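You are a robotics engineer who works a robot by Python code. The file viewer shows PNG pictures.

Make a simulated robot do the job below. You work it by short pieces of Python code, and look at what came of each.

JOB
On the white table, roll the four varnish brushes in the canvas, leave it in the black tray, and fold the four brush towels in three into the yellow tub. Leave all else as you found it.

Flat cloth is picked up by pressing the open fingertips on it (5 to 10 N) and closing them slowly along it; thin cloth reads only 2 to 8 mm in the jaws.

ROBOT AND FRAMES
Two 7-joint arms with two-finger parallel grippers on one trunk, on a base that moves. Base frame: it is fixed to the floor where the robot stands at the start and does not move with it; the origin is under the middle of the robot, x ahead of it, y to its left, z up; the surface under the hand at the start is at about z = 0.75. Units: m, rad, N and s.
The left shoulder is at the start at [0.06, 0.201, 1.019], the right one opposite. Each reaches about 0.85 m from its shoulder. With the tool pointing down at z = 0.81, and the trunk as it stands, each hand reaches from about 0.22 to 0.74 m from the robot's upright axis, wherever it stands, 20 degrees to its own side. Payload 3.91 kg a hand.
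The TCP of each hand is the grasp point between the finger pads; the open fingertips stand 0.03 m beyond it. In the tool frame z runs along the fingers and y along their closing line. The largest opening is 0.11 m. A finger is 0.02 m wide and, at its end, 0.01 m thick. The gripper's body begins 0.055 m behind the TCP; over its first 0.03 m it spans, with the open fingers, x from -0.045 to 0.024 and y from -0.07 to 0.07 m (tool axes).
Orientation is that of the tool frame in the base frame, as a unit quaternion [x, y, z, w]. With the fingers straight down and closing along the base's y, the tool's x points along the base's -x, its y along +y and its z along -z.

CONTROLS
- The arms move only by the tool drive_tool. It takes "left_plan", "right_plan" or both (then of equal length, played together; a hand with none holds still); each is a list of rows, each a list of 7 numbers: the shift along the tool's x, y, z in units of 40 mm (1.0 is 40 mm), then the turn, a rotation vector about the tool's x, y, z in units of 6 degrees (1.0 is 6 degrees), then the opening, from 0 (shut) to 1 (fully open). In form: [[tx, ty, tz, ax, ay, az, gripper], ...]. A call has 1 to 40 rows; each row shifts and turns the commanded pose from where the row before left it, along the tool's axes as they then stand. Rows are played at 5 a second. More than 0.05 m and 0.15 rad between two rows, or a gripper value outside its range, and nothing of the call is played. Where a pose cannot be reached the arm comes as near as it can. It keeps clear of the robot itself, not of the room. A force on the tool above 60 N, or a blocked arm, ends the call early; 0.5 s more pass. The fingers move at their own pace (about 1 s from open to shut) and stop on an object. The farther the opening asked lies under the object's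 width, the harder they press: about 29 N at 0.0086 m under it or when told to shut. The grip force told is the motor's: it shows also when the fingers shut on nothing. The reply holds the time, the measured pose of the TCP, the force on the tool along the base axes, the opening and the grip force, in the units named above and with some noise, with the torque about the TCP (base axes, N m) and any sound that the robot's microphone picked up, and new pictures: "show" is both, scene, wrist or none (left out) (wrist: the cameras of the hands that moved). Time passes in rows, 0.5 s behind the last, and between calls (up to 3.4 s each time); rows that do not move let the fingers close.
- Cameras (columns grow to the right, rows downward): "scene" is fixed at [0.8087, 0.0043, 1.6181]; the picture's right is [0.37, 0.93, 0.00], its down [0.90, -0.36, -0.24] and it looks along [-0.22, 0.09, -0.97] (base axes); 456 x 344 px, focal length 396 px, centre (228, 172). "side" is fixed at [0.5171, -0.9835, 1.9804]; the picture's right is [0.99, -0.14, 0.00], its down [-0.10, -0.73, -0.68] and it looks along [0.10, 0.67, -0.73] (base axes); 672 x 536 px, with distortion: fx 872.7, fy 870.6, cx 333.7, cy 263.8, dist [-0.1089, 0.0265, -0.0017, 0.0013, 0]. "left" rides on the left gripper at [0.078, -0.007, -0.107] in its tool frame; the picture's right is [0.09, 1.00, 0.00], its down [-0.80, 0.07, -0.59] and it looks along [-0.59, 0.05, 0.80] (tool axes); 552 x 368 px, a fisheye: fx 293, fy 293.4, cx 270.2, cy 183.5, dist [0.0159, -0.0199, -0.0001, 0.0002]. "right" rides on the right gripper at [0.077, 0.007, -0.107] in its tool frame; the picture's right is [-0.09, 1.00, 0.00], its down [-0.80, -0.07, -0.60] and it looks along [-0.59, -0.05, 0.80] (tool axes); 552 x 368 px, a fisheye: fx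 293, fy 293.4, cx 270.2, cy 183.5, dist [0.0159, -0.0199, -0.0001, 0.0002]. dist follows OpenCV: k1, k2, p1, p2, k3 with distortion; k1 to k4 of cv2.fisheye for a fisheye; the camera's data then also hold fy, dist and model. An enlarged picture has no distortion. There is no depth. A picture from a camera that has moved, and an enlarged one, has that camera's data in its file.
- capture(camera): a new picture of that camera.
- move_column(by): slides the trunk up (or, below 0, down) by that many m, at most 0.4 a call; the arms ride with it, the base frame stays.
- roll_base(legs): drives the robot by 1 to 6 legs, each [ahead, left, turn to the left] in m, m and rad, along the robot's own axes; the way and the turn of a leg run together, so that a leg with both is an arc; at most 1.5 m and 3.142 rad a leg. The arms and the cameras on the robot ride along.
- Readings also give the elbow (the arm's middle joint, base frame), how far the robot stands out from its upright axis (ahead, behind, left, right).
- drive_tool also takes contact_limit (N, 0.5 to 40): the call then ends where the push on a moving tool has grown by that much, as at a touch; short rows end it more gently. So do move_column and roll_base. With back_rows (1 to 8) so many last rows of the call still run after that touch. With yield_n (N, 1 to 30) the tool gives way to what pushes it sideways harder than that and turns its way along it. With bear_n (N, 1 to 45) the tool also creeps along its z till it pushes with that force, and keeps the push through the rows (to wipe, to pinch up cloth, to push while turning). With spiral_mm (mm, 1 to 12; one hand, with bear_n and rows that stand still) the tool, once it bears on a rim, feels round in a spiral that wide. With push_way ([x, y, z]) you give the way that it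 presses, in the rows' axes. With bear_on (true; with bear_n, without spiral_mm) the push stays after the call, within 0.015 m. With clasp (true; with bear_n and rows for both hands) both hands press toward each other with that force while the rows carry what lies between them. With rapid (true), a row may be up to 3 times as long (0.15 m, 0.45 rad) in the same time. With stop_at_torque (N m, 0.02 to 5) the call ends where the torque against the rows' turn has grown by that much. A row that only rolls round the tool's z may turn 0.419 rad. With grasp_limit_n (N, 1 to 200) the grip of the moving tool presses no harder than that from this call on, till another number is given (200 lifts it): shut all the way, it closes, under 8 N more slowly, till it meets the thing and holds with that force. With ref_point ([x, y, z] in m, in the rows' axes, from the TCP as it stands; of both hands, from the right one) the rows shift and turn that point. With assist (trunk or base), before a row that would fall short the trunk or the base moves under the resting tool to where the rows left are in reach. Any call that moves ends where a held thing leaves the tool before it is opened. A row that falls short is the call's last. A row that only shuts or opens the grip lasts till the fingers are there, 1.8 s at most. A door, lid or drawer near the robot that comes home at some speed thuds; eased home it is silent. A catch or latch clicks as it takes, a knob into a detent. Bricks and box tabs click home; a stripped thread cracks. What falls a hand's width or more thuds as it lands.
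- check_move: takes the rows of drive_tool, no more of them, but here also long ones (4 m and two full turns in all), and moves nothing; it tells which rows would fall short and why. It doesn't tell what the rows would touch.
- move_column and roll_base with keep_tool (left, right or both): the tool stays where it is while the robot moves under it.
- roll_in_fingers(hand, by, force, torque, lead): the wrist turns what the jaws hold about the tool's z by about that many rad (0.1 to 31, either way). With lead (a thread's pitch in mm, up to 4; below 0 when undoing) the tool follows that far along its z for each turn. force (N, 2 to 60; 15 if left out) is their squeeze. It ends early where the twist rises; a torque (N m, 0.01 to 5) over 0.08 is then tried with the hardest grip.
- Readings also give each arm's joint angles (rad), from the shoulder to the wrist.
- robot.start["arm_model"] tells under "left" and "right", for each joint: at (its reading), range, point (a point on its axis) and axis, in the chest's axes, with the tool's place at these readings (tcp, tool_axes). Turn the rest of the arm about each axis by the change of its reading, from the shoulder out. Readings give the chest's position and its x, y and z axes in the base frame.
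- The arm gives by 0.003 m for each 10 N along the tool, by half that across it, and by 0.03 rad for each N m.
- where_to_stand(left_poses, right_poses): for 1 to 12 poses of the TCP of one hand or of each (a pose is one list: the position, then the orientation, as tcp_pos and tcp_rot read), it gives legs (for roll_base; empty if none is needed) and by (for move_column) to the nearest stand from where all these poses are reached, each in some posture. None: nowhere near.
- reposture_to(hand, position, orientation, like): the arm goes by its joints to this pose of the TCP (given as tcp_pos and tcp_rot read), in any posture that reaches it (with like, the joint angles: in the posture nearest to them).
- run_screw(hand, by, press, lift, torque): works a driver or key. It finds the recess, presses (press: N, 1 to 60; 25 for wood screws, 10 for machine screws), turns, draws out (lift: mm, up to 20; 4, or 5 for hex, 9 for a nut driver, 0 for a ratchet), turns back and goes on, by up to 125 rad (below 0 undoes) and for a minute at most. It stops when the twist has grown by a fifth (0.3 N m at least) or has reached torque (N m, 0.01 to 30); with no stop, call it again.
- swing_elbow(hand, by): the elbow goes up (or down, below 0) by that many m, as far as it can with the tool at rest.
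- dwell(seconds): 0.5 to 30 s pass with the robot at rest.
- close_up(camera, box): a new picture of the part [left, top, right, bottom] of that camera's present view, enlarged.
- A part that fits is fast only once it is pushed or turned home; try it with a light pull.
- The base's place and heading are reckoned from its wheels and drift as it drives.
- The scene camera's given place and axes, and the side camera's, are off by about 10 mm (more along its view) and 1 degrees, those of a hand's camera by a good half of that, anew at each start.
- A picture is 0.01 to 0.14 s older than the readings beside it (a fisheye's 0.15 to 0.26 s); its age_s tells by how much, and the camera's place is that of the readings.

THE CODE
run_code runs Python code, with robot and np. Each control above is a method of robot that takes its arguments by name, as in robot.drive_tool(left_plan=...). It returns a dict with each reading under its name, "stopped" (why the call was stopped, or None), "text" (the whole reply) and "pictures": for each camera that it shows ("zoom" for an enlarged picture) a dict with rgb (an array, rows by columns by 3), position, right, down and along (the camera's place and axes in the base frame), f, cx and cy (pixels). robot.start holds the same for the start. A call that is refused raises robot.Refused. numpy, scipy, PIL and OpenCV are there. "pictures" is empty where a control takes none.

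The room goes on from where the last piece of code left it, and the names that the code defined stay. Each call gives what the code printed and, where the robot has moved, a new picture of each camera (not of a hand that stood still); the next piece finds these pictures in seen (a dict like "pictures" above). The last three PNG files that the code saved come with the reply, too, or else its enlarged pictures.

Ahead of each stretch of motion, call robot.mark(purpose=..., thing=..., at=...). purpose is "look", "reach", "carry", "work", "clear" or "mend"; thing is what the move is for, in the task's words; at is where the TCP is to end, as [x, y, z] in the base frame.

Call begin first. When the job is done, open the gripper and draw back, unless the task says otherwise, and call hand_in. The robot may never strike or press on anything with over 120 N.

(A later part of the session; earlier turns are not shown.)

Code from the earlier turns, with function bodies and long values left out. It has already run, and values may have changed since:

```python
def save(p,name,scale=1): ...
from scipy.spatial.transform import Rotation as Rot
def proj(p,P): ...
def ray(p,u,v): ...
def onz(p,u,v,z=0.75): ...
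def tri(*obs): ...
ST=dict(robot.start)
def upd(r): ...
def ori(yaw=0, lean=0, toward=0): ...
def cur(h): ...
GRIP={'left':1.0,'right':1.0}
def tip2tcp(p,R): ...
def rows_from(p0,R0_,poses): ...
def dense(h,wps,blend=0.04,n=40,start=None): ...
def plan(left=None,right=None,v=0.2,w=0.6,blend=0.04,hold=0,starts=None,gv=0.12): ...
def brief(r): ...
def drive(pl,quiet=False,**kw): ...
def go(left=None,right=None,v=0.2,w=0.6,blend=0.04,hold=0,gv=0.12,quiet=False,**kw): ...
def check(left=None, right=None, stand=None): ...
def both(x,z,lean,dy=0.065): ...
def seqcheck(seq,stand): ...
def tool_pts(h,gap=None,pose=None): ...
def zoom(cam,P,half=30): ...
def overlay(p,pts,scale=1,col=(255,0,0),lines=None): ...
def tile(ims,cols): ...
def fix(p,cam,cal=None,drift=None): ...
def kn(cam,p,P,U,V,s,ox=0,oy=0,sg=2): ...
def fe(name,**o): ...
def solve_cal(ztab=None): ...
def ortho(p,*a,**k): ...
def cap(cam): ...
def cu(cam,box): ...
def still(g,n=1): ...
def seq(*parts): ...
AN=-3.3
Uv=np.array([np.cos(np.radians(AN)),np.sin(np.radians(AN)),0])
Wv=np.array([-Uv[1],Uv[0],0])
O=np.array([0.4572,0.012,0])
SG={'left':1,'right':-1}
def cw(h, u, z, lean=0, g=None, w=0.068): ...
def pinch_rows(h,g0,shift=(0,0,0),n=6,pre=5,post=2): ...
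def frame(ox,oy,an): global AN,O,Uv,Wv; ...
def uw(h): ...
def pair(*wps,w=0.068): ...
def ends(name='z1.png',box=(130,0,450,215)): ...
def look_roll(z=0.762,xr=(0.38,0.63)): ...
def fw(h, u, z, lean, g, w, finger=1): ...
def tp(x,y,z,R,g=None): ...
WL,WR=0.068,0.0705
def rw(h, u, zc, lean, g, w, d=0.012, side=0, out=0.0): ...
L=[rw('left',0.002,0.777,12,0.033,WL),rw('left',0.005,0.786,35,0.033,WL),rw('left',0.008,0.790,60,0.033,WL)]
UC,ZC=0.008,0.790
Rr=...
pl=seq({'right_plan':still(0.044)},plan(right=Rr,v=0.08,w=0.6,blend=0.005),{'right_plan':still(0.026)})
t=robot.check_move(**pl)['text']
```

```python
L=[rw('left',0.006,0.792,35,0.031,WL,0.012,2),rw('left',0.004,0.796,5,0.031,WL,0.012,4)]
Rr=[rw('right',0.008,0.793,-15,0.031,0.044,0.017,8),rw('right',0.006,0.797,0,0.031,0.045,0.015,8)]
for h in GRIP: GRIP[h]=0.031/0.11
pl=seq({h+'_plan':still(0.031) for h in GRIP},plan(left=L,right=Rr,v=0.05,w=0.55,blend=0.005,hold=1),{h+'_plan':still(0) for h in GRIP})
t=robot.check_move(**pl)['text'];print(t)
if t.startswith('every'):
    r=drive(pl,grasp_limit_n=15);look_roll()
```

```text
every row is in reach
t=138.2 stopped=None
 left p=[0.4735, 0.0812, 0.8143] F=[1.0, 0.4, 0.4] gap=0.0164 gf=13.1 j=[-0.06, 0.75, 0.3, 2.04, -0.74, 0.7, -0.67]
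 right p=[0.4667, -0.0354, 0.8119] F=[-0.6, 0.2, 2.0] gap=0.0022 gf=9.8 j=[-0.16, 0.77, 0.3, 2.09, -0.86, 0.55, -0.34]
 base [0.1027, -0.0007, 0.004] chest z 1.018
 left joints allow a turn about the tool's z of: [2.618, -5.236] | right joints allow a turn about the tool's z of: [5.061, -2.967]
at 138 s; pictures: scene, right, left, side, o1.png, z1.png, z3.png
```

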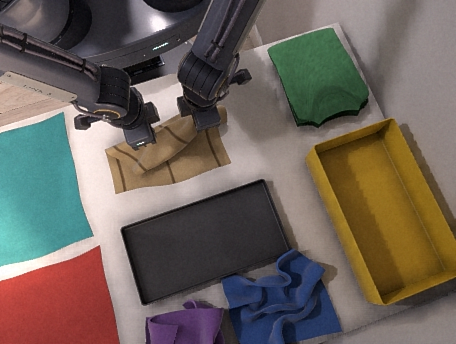

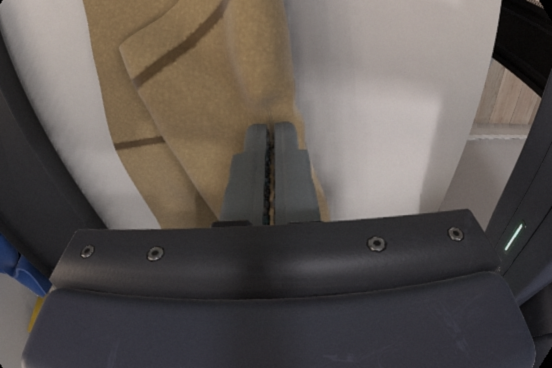

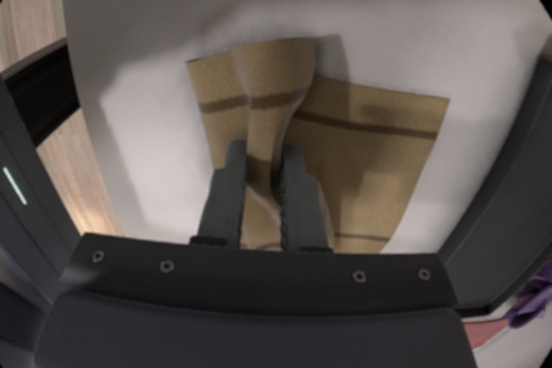

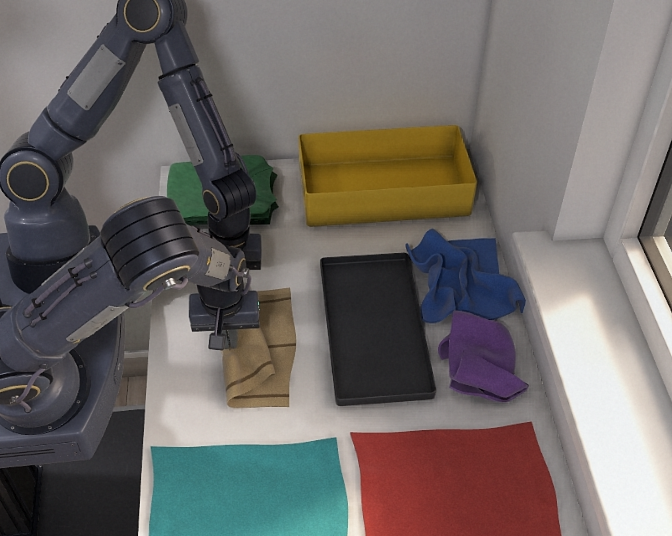

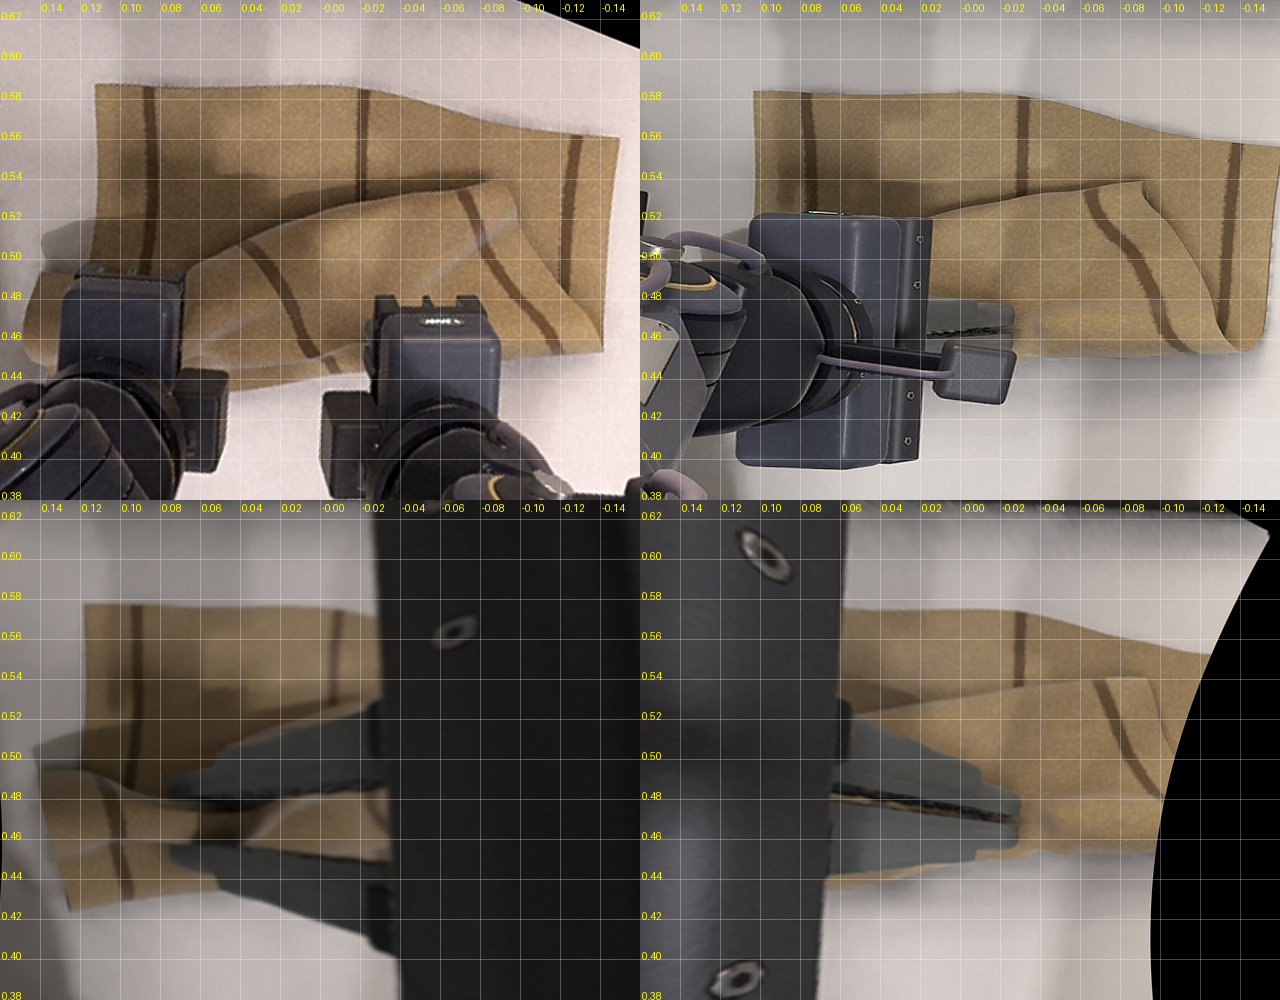

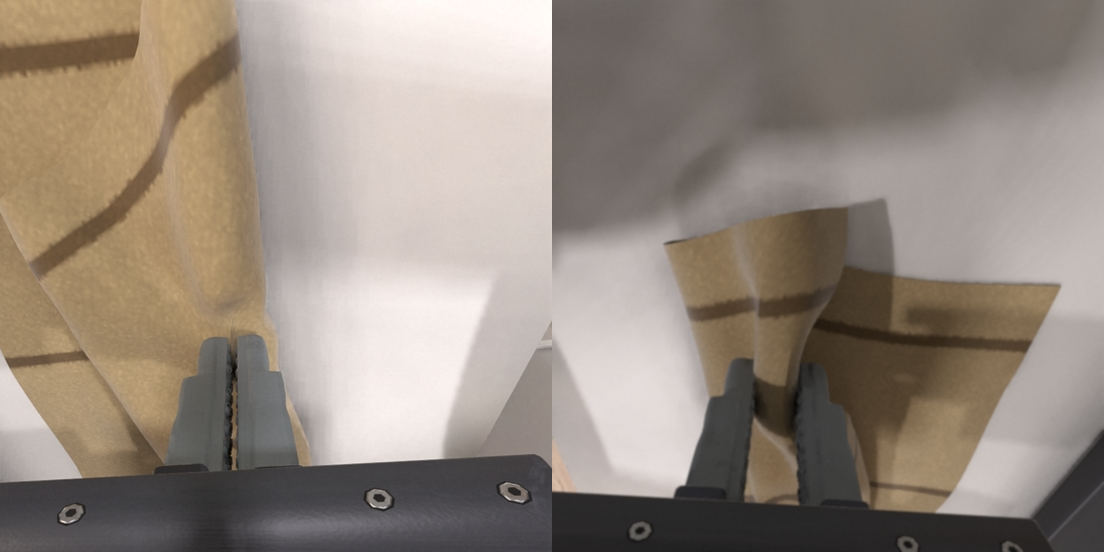

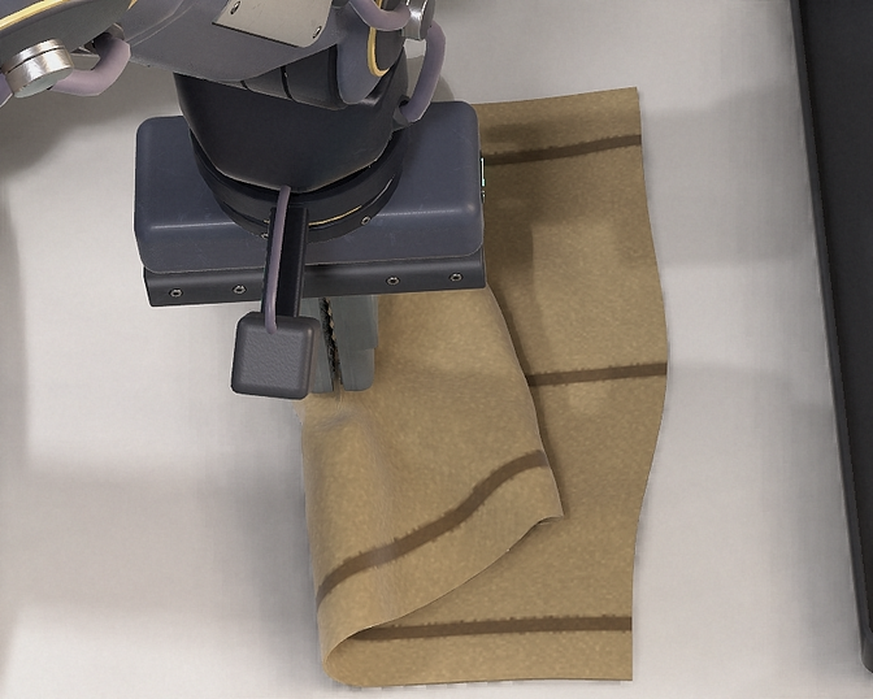

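```python
GRIP['left']=0.026/0.11
p,R=cur('left')
pl=seq({'left_plan':still(0.026)},plan(left=[(p+[0,0,0.009],R,0.026)],v=0.03),{'left_plan':still(0)})
r=drive(pl,grasp_limit_n=15);ends()
```

```text
t=141.1 stopped=None
 left p=[0.4738, 0.0806, 0.8233] F=[-0.1, 0.0, 0.3] gap=0.0026 gf=13.2 j=[-0.05, 0.73, 0.32, 2.03, -0.71, 0.73, -0.68]
 right p=[0.467, -0.0358, 0.8114] F=[-0.2, 0.2, 0.5] gap=0.0020 gf=14.8 j=[-0.16, 0.78, 0.3, 2.08, -0.86, 0.55, -0.34]
 base [0.1027, -0.0007, 0.004] chest z 1.018
 left joints allow a turn about the tool's z of: [2.618, -5.236]
at 141 s; pictures: scene, left, side, z1.png
```

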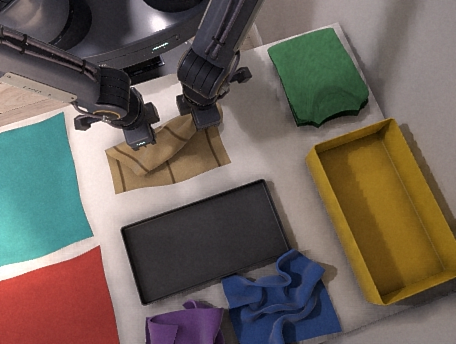

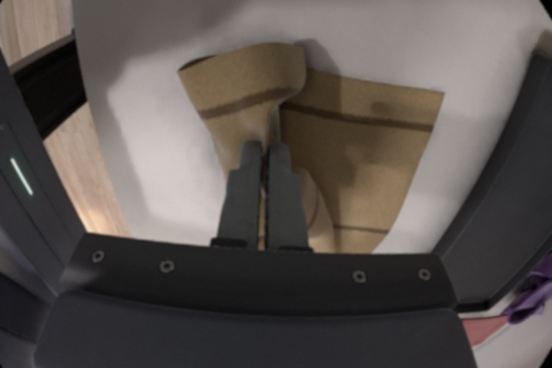

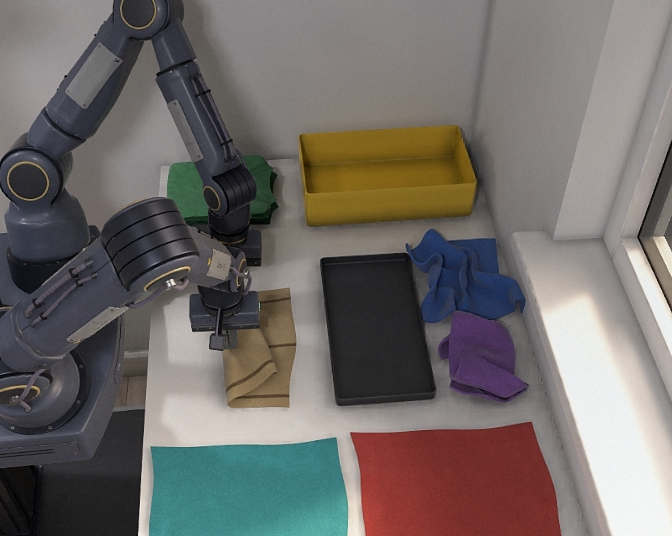

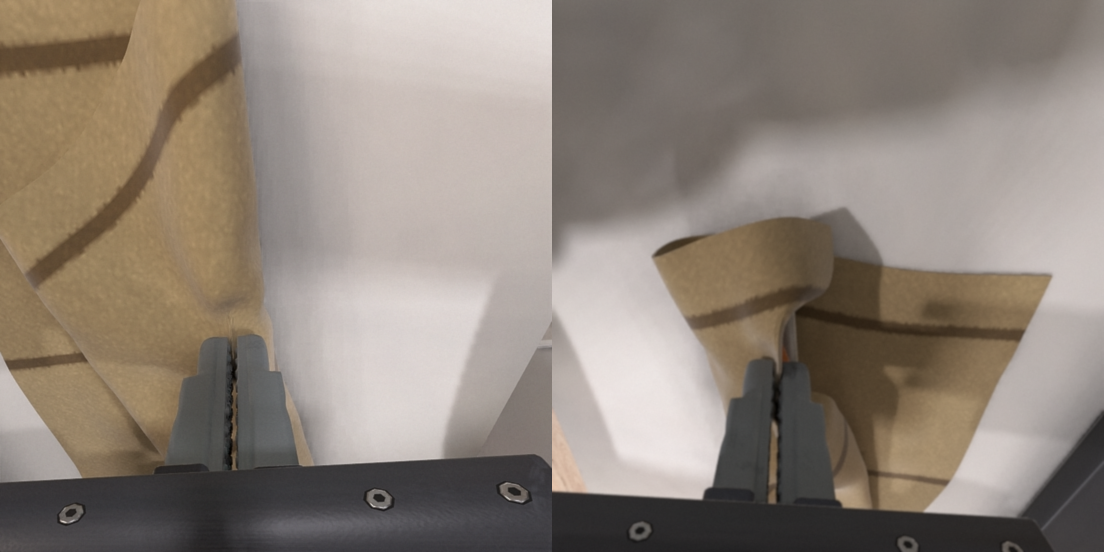

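```python
RLn=ori(-93);RRn=ori(87)
L=[tp(0.468,0.078,0.82,RLn,0),tp(0.43,0.072,0.845,RLn,0),tp(0.392,0.068,0.815,RLn,0),tp(0.376,0.068,0.782,RLn,0)]
Rr=[tp(0.467,-0.04,0.825,ori(87,6,-90),0.016),tp(0.46,-0.075,0.87,RRn,0.03),tp(0.45,-0.095,0.875,RRn,0.036),tp(0.45,-0.10,0.875,RRn,0.036)]
robot.mark(purpose='mend',thing='canvas',at=list(L[-1][0]))
GRIP['right']=0.016/0.11
pl=seq({'left_plan':still(0),'right_plan':still(0.016)},plan(left=L,right=Rr,v=0.08,blend=0.02))
t=robot.check_move(**pl)['text'];print(t)
if t.startswith('every'):
    r=drive(pl,grasp_limit_n=200);look_roll(xr=(0.33,0.61))
```

```text
every row is in reach
t=145.0 stopped=None
 left p=[0.3751, 0.068, 0.8116] F=[0.4, 0.0, 0.1] gap=0.0026 gf=13.3 j=[-0.4, 0.68, 0.15, 2.37, -0.99, 0.48, -0.13]
 right p=[0.4498, -0.1004, 0.9051] F=[0.1, 0.1, 0.0] gap=0.0372 gf=0.0 j=[-0.06, 0.44, 0.42, 2.14, -0.65, 0.88, -0.56]
 base [0.1027, -0.0007, 0.004] chest z 1.018
 left joints allow a turn about the tool's z of: [3.142, -5.236] | right joints allow a turn about the tool's z of: [5.236, -2.967]
at 146 s; pictures: scene, right, left, side, o1.png, z1.png, z3.png
```

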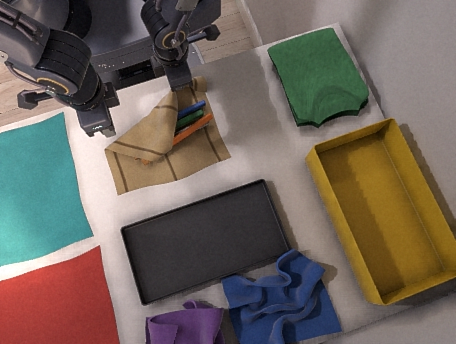

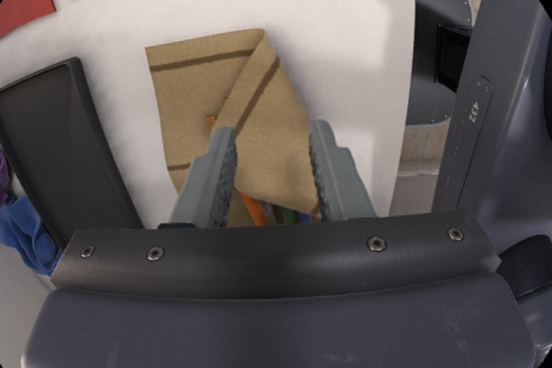

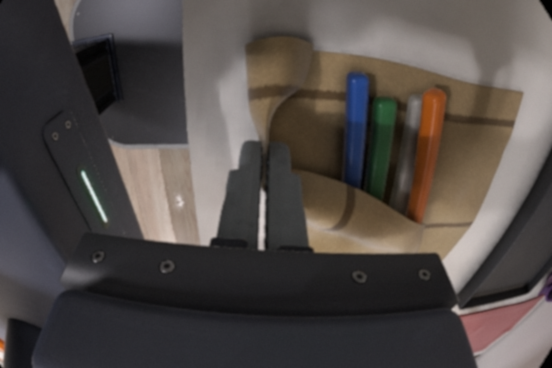

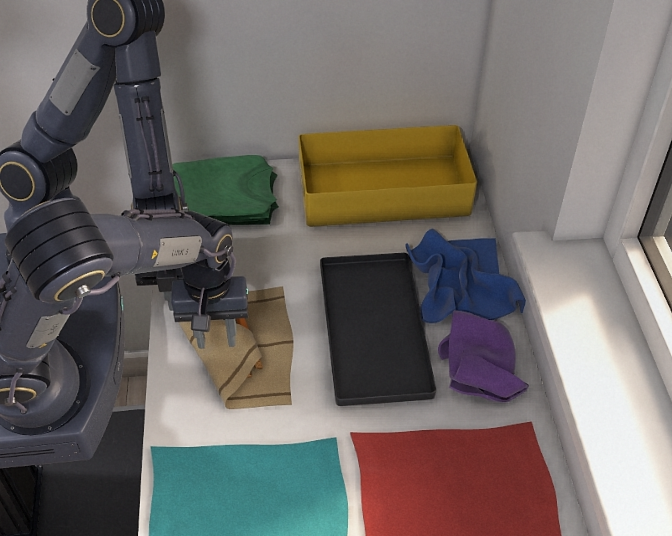

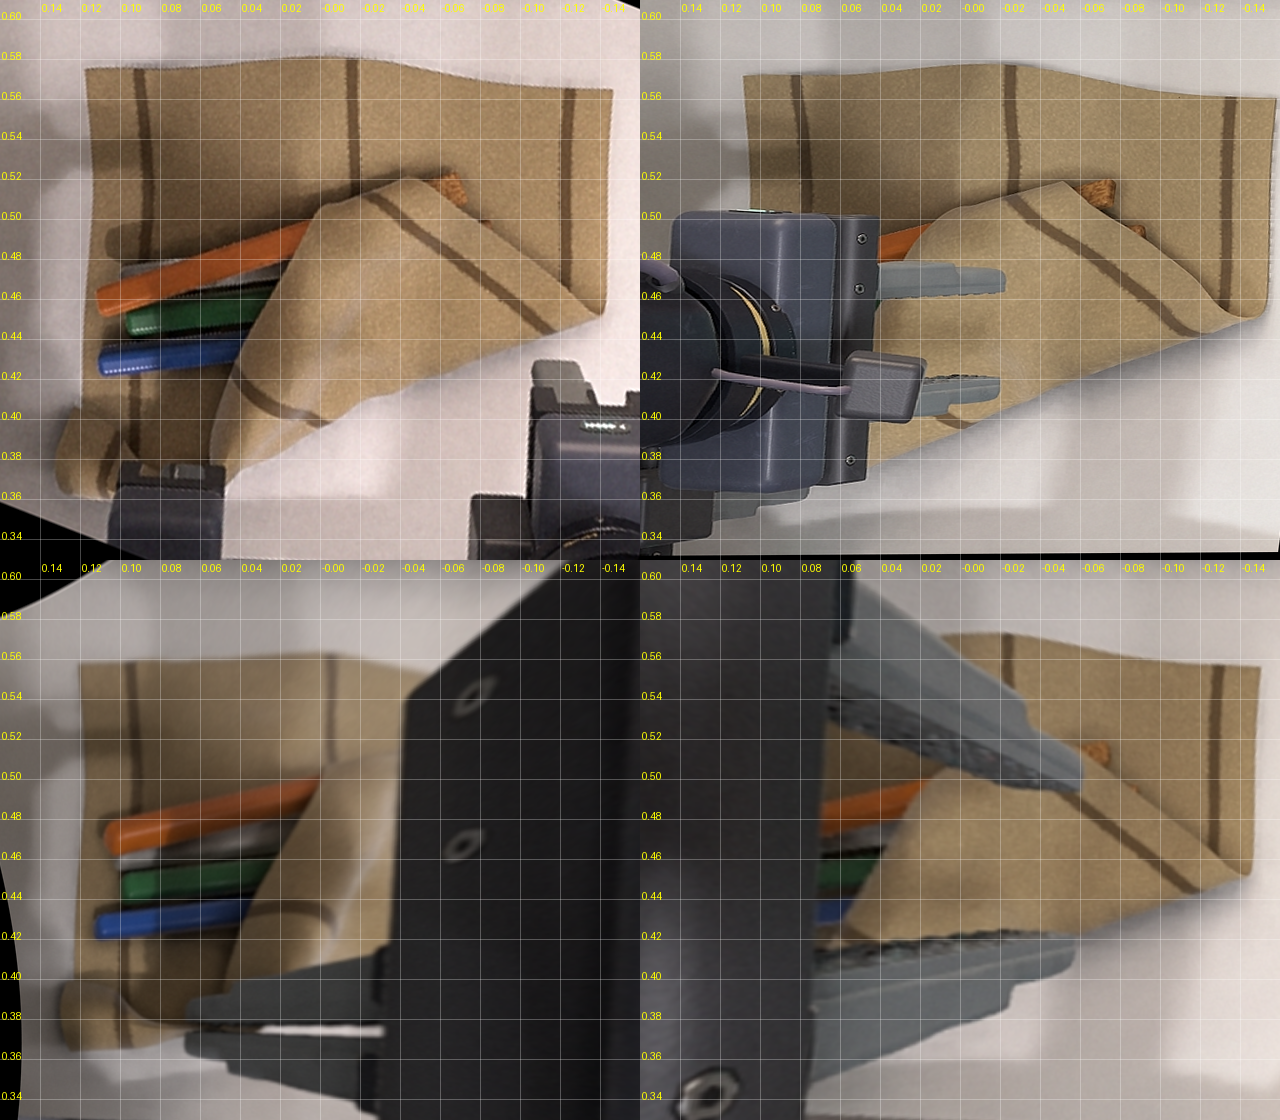

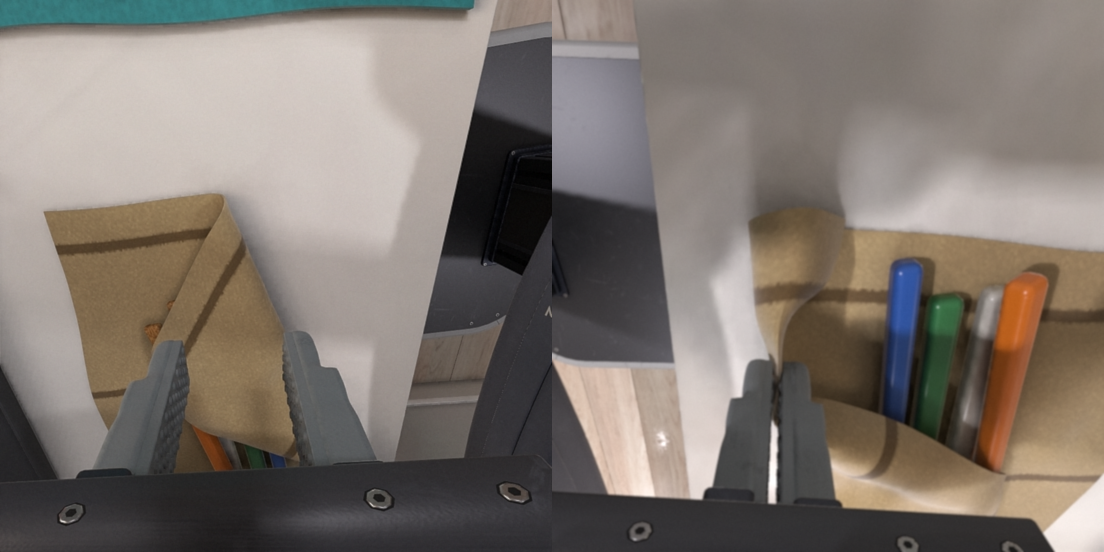

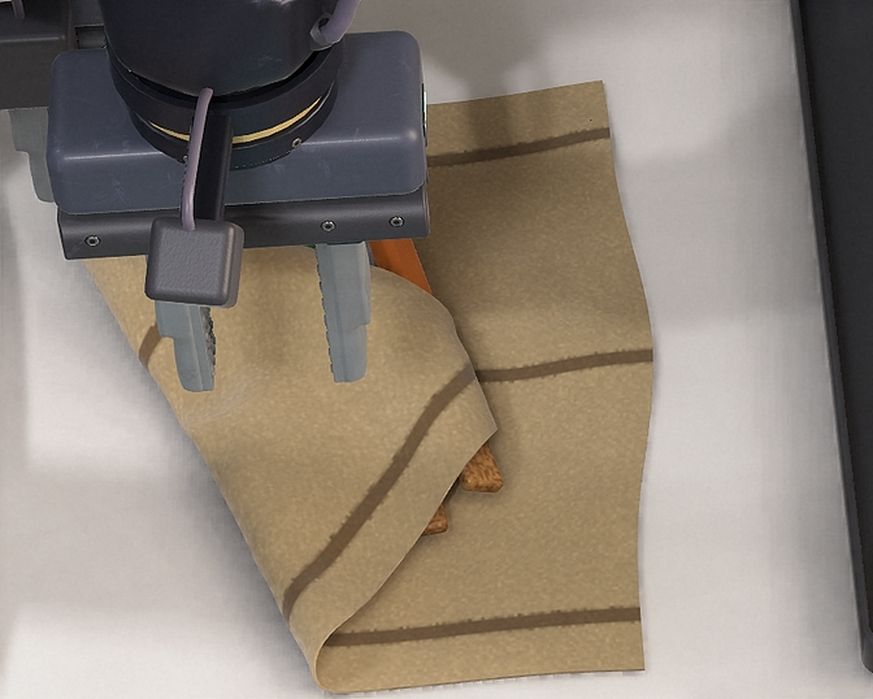

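```python
robot.mark(purpose='mend',thing='canvas',at=[0.5,-0.025,0.8])
r=upd(robot.roll_base(legs=[[-0.045,0,0]],keep_tool='both'));brief(r)
RO=ori(17)
Rr=[tp(0.485,-0.05,0.84,ori(40),0.036),tp(0.500,-0.027,0.805,RO,0.036),tp(0.500,-0.027,0.785,RO,0.036)]
pl=plan(right=Rr,v=[0.15,0.12,0.06],w=0.7,blend=0.02)
t=robot.check_move(**pl)['text'];print(t)
if t.startswith('every'):
    r=drive(pl);look_roll(xr=(0.33,0.61))
```

```text
t=148.0 stopped=None
 left p=[0.3761, 0.0678, 0.8109] F=[0.2, 0.1, 0.2] gap=0.0026 gf=13.8 j=[-0.29, 0.71, 0.19, 2.23, -0.92, 0.56, -0.31]
 right p=[0.45, -0.1004, 0.9044] F=[0.1, 0.1, 0.0] gap=0.0372 gf=0.1 j=[-0.05, 0.52, 0.4, 1.99, -0.66, 0.93, -0.63]
 base [0.0583, 0.0003, -0.002] chest z 1.018
every row is in reach
t=150.9 stopped=None
 left p=[0.3755, 0.0681, 0.8112] F=[0.3, -0.1, -0.1] gap=0.0026 gf=13.6 j=[-0.29, 0.71, 0.19, 2.23, -0.93, 0.56, -0.3]
 right p=[0.4995, -0.0271, 0.8153] F=[-0.1, 0.0, 0.3] gap=0.0372 gf=0.1 j=[-0.38, 0.88, 0.05, 1.75, -0.55, 0.73, 0.57]
 base [0.0583, 0.0003, -0.002] chest z 1.018
 right joints allow a turn about the tool's z of: [3.665, -4.014]
at 151 s; pictures: scene, right, side, o1.png, z1.png, z3.png
```

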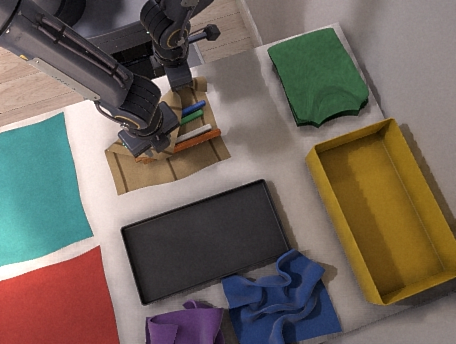

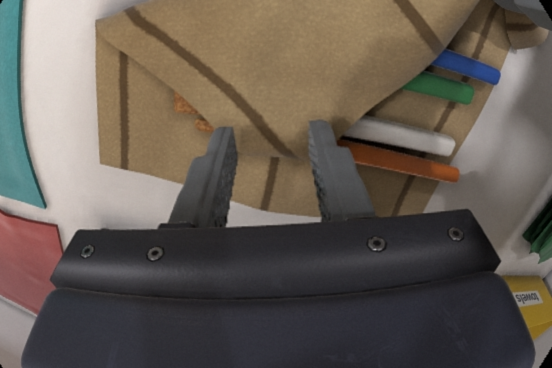

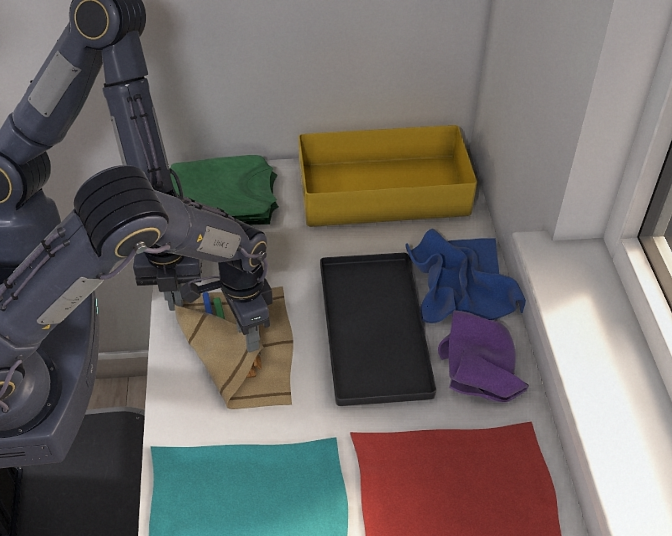

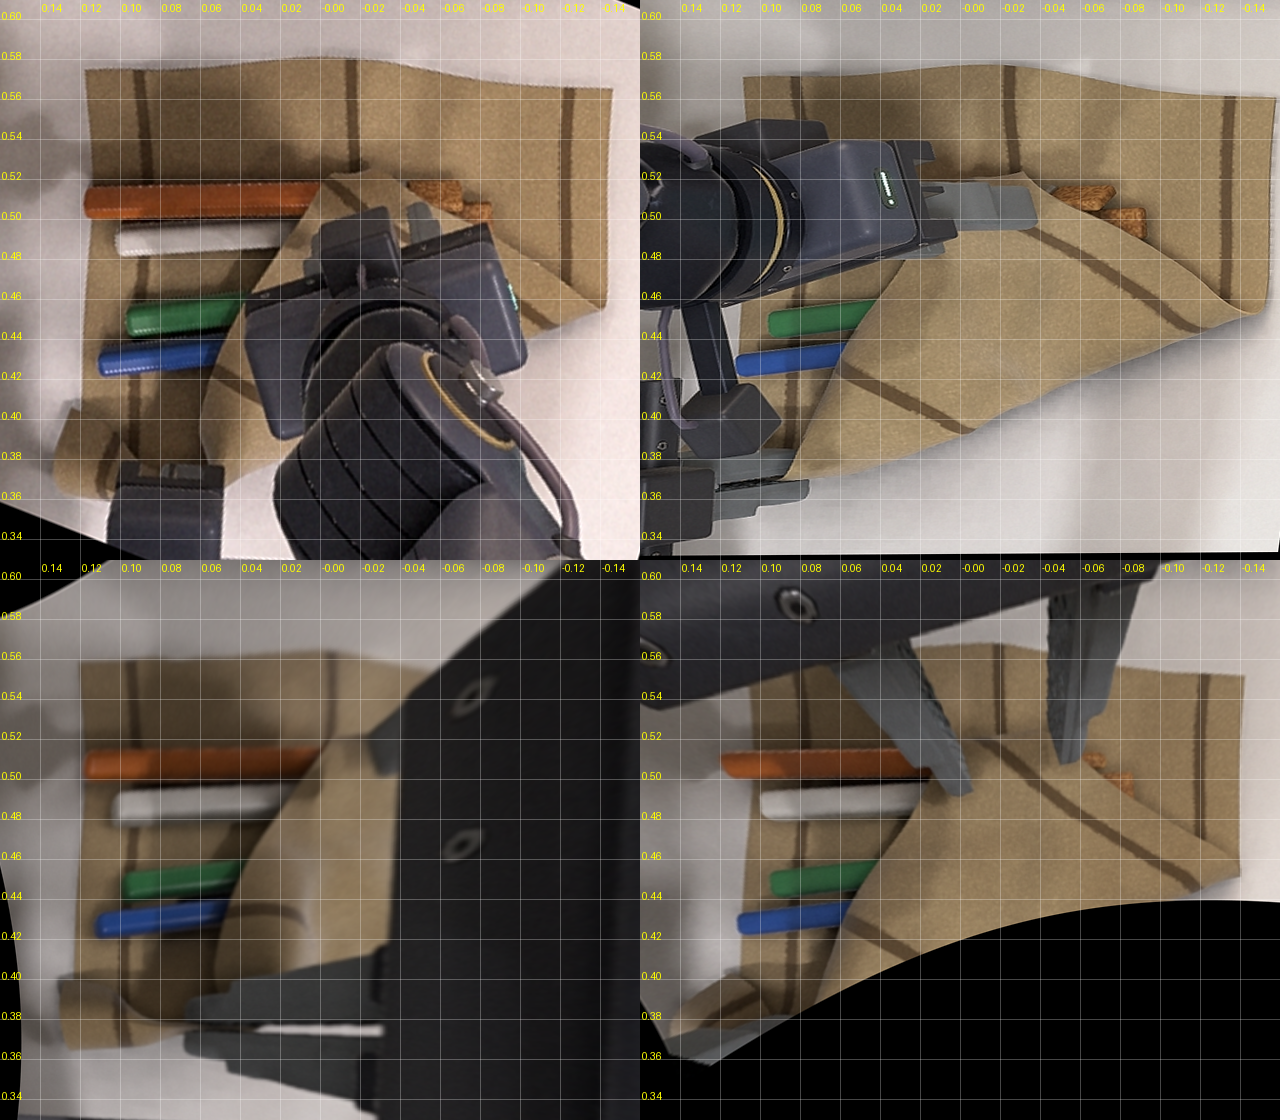

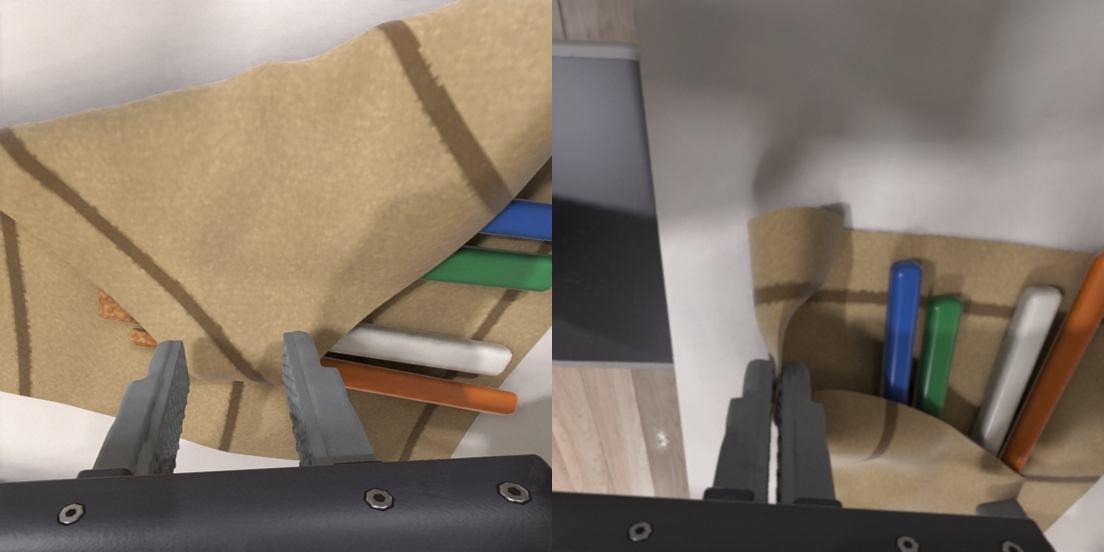

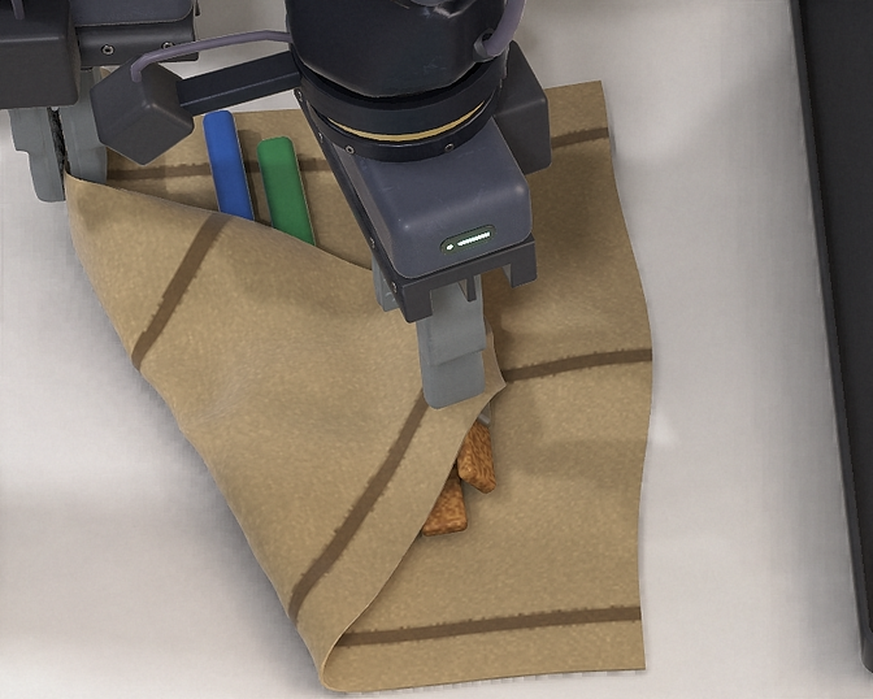

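```python
RO=ori(8)
r=go(right=[tp(0.497,-0.022,0.777,RO,0.036),tp(0.497,-0.022,0.757,RO,0.036)],v=0.025,contact_limit=2.5,blend=0.004)
r=drive({'right_plan':pinch_rows('right',0.036,n=6,pre=2)},bear_n=4)
look_roll(xr=(0.33,0.61))
```

```text
t=152.5 stopped=stopped in row 6 (right hand): the force on the tool changed by as much as was asked; the commanded pose now lies on the row's line, as far along as the tool got
 left p=[0.3756, 0.0682, 0.8111] F=[0.6, 0.2, 0.1] gap=0.0026 gf=13.2 j=[-0.29, 0.71, 0.19, 2.23, -0.93, 0.56, -0.3]
 right p=[0.4978, -0.0209, 0.801] F=[0.2, 0.3, 1.0] gap=0.0360 gf=0.1 j=[-0.42, 0.92, -0.0, 1.75, -0.52, 0.69, 0.71]
 base [0.0583, 0.0003, -0.002] chest z 1.018
 right joints allow a turn about the tool's z of: [3.491, -4.189] | stopped in row 6 (right hand): the force on the tool changed by as much as was asked; the commanded pose now lies on the row's line, as far along as the tool got
t=164.4 stopped=None
 left p=[0.3755, 0.0682, 0.8112] F=[0.3, 0.3, 0.0] gap=0.0026 gf=13.2 j=[-0.29, 0.71, 0.19, 2.23, -0.93, 0.56, -0.3]
 right p=[0.4972, -0.0211, 0.794] F=[0.7, 0.4, 3.8] gap=0.0000 gf=14.8 j=[-0.42, 0.93, -0.01, 1.76, -0.53, 0.65, 0.72]
 base [0.0583, 0.0003, -0.002] chest z 1.018
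 right joints allow a turn about the tool's z of: [3.491, -4.189]
at 164 s; pictures: scene, right, side, o1.png, z1.png, z3.png
```

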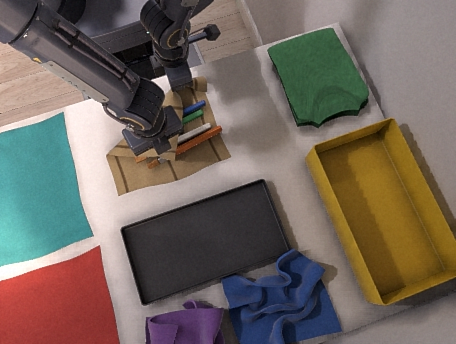

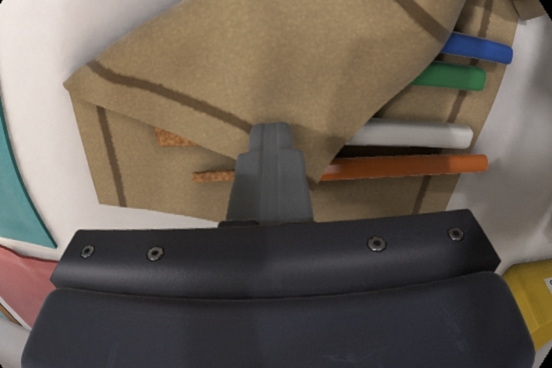

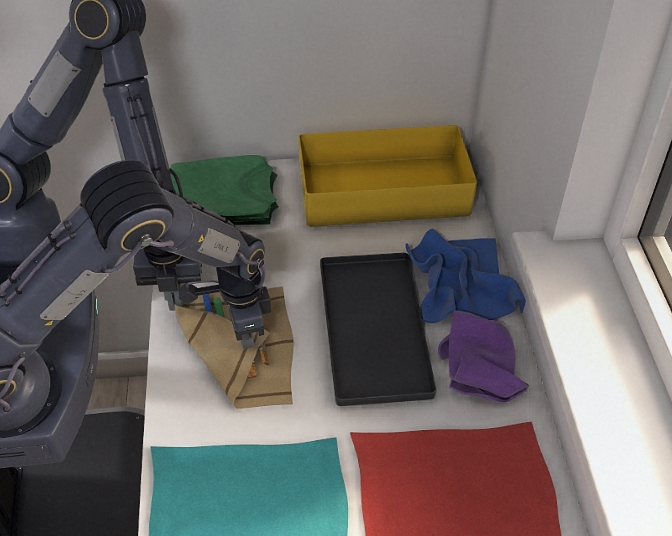

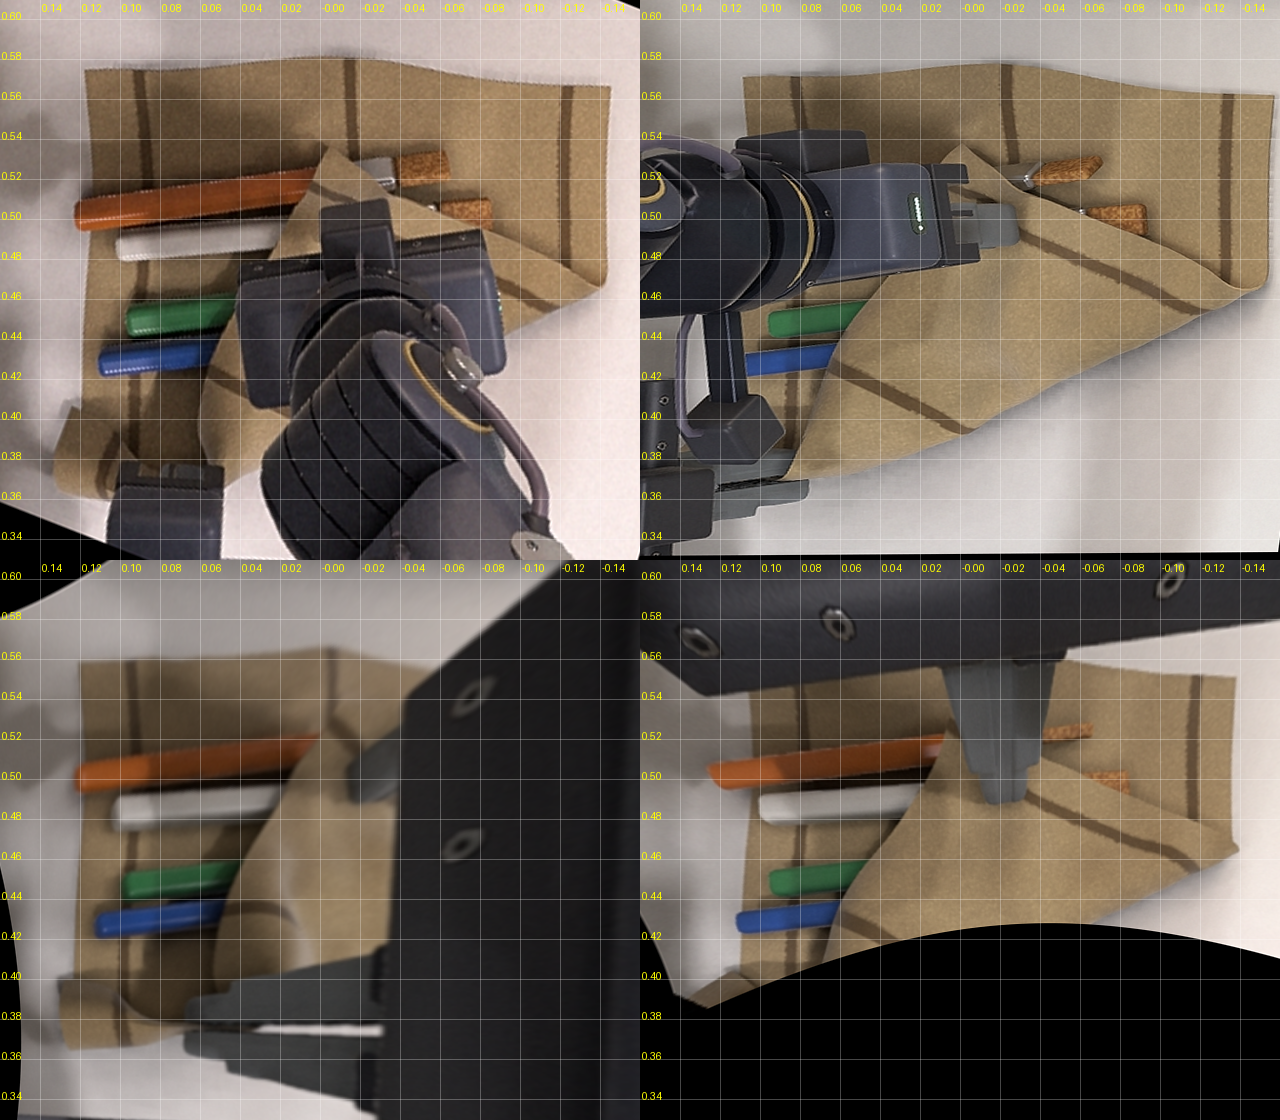

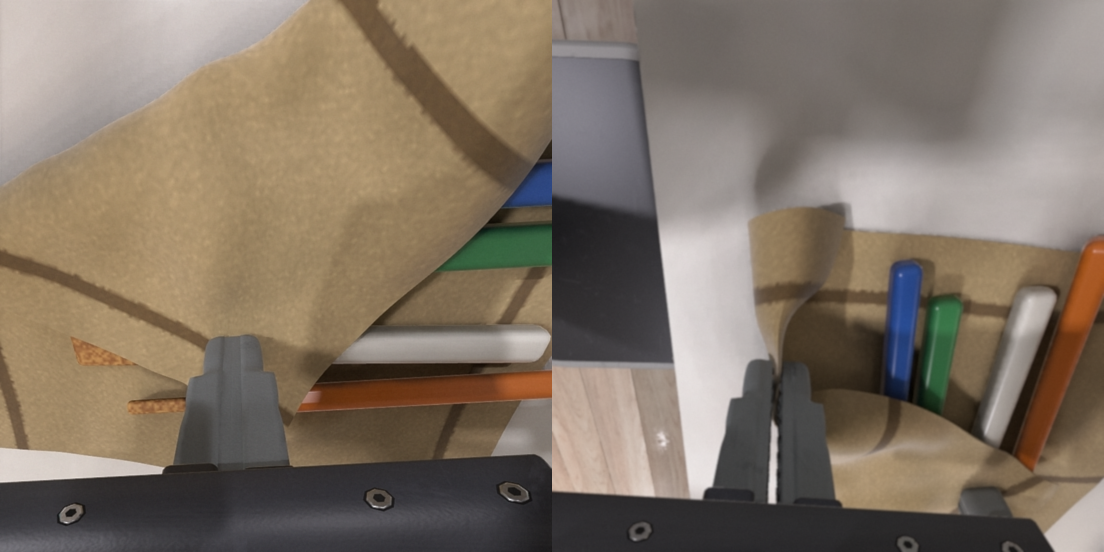

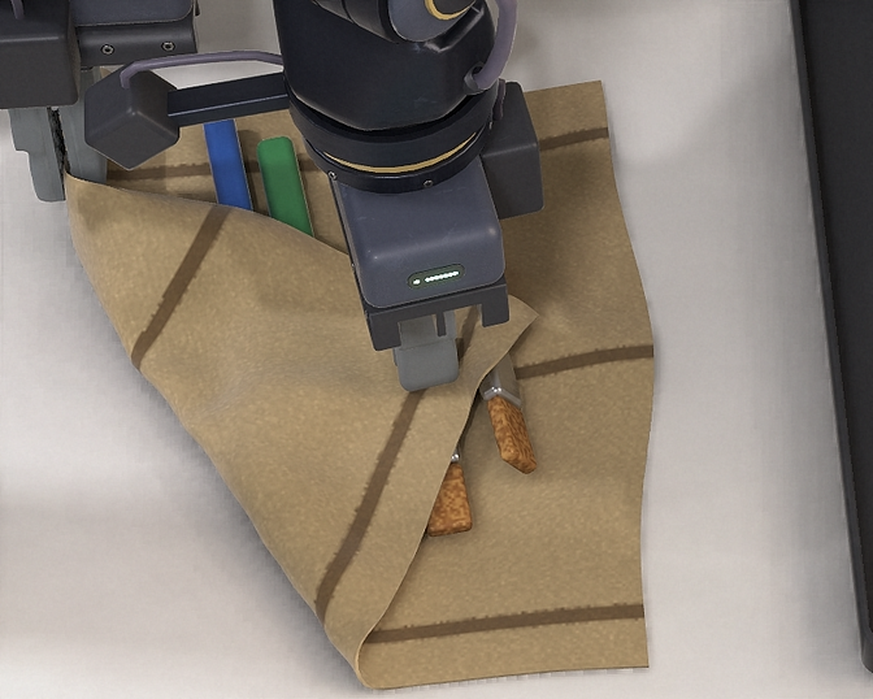

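```python
RP=ori(-90+4.5)
robot.mark(purpose='mend',thing='varnish brushes',at=[0.499,0.062,0.783])
L=[tp(0.358,0.068,0.763,ori(-93,-8,0),0)]
Rr=[tp(0.497,-0.022,0.80,RO,0.0)]
r=go(left=L,right=Rr,v=0.06,quiet=True)
GRIP['left']=0.02/0.11
L=[tp(0.352,0.068,0.80,ori(-92,-5,0),0.03),tp(0.42,0.065,0.825,RP,0.045),tp(0.499,0.062,0.81,RP,0.048),tp(0.499,0.062,0.785,RP,0.048)]
Rr=[tp(0.495,-0.06,0.83,ori(30),0.015),tp(0.49,-0.13,0.85,ori(62),0.036),tp(0.49,-0.16,0.85,ori(80),0.036),tp(0.49,-0.165,0.85,ori(87),0.036)]
pl=seq({'left_plan':still(0.02),'right_plan':still(0)},plan(left=L,right=Rr,v=[0.1,0.15,0.15,0.08],w=0.7,blend=0.02))
t=robot.check_move(**pl)['text'];print(t)
if t.startswith('every'):
    r=drive(pl,grasp_limit_n=200);look_roll(xr=(0.31,0.61))
```

```text
every row is in reach
t=169.2 stopped=None
 left p=[0.5003, 0.0609, 0.8139] F=[0.1, 0.4, 0.4] gap=0.0468 gf=0.1 j=[-0.18, 0.85, 0.21, 1.8, -0.73, 0.78, -0.57]
 right p=[0.4896, -0.1653, 0.8797] F=[0.1, -0.1, -0.1] gap=0.0370 gf=0.1 j=[0.09, 0.56, 0.32, 1.91, -0.68, 0.89, -0.85]
 base [0.0583, 0.0004, -0.002] chest z 1.018
 left joints allow a turn about the tool's z of: [2.793, -5.061] | right joints allow a turn about the tool's z of: [5.411, -2.443]
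at 169 s; pictures: scene, right, left, side, o1.png, z1.png, z3.png
```

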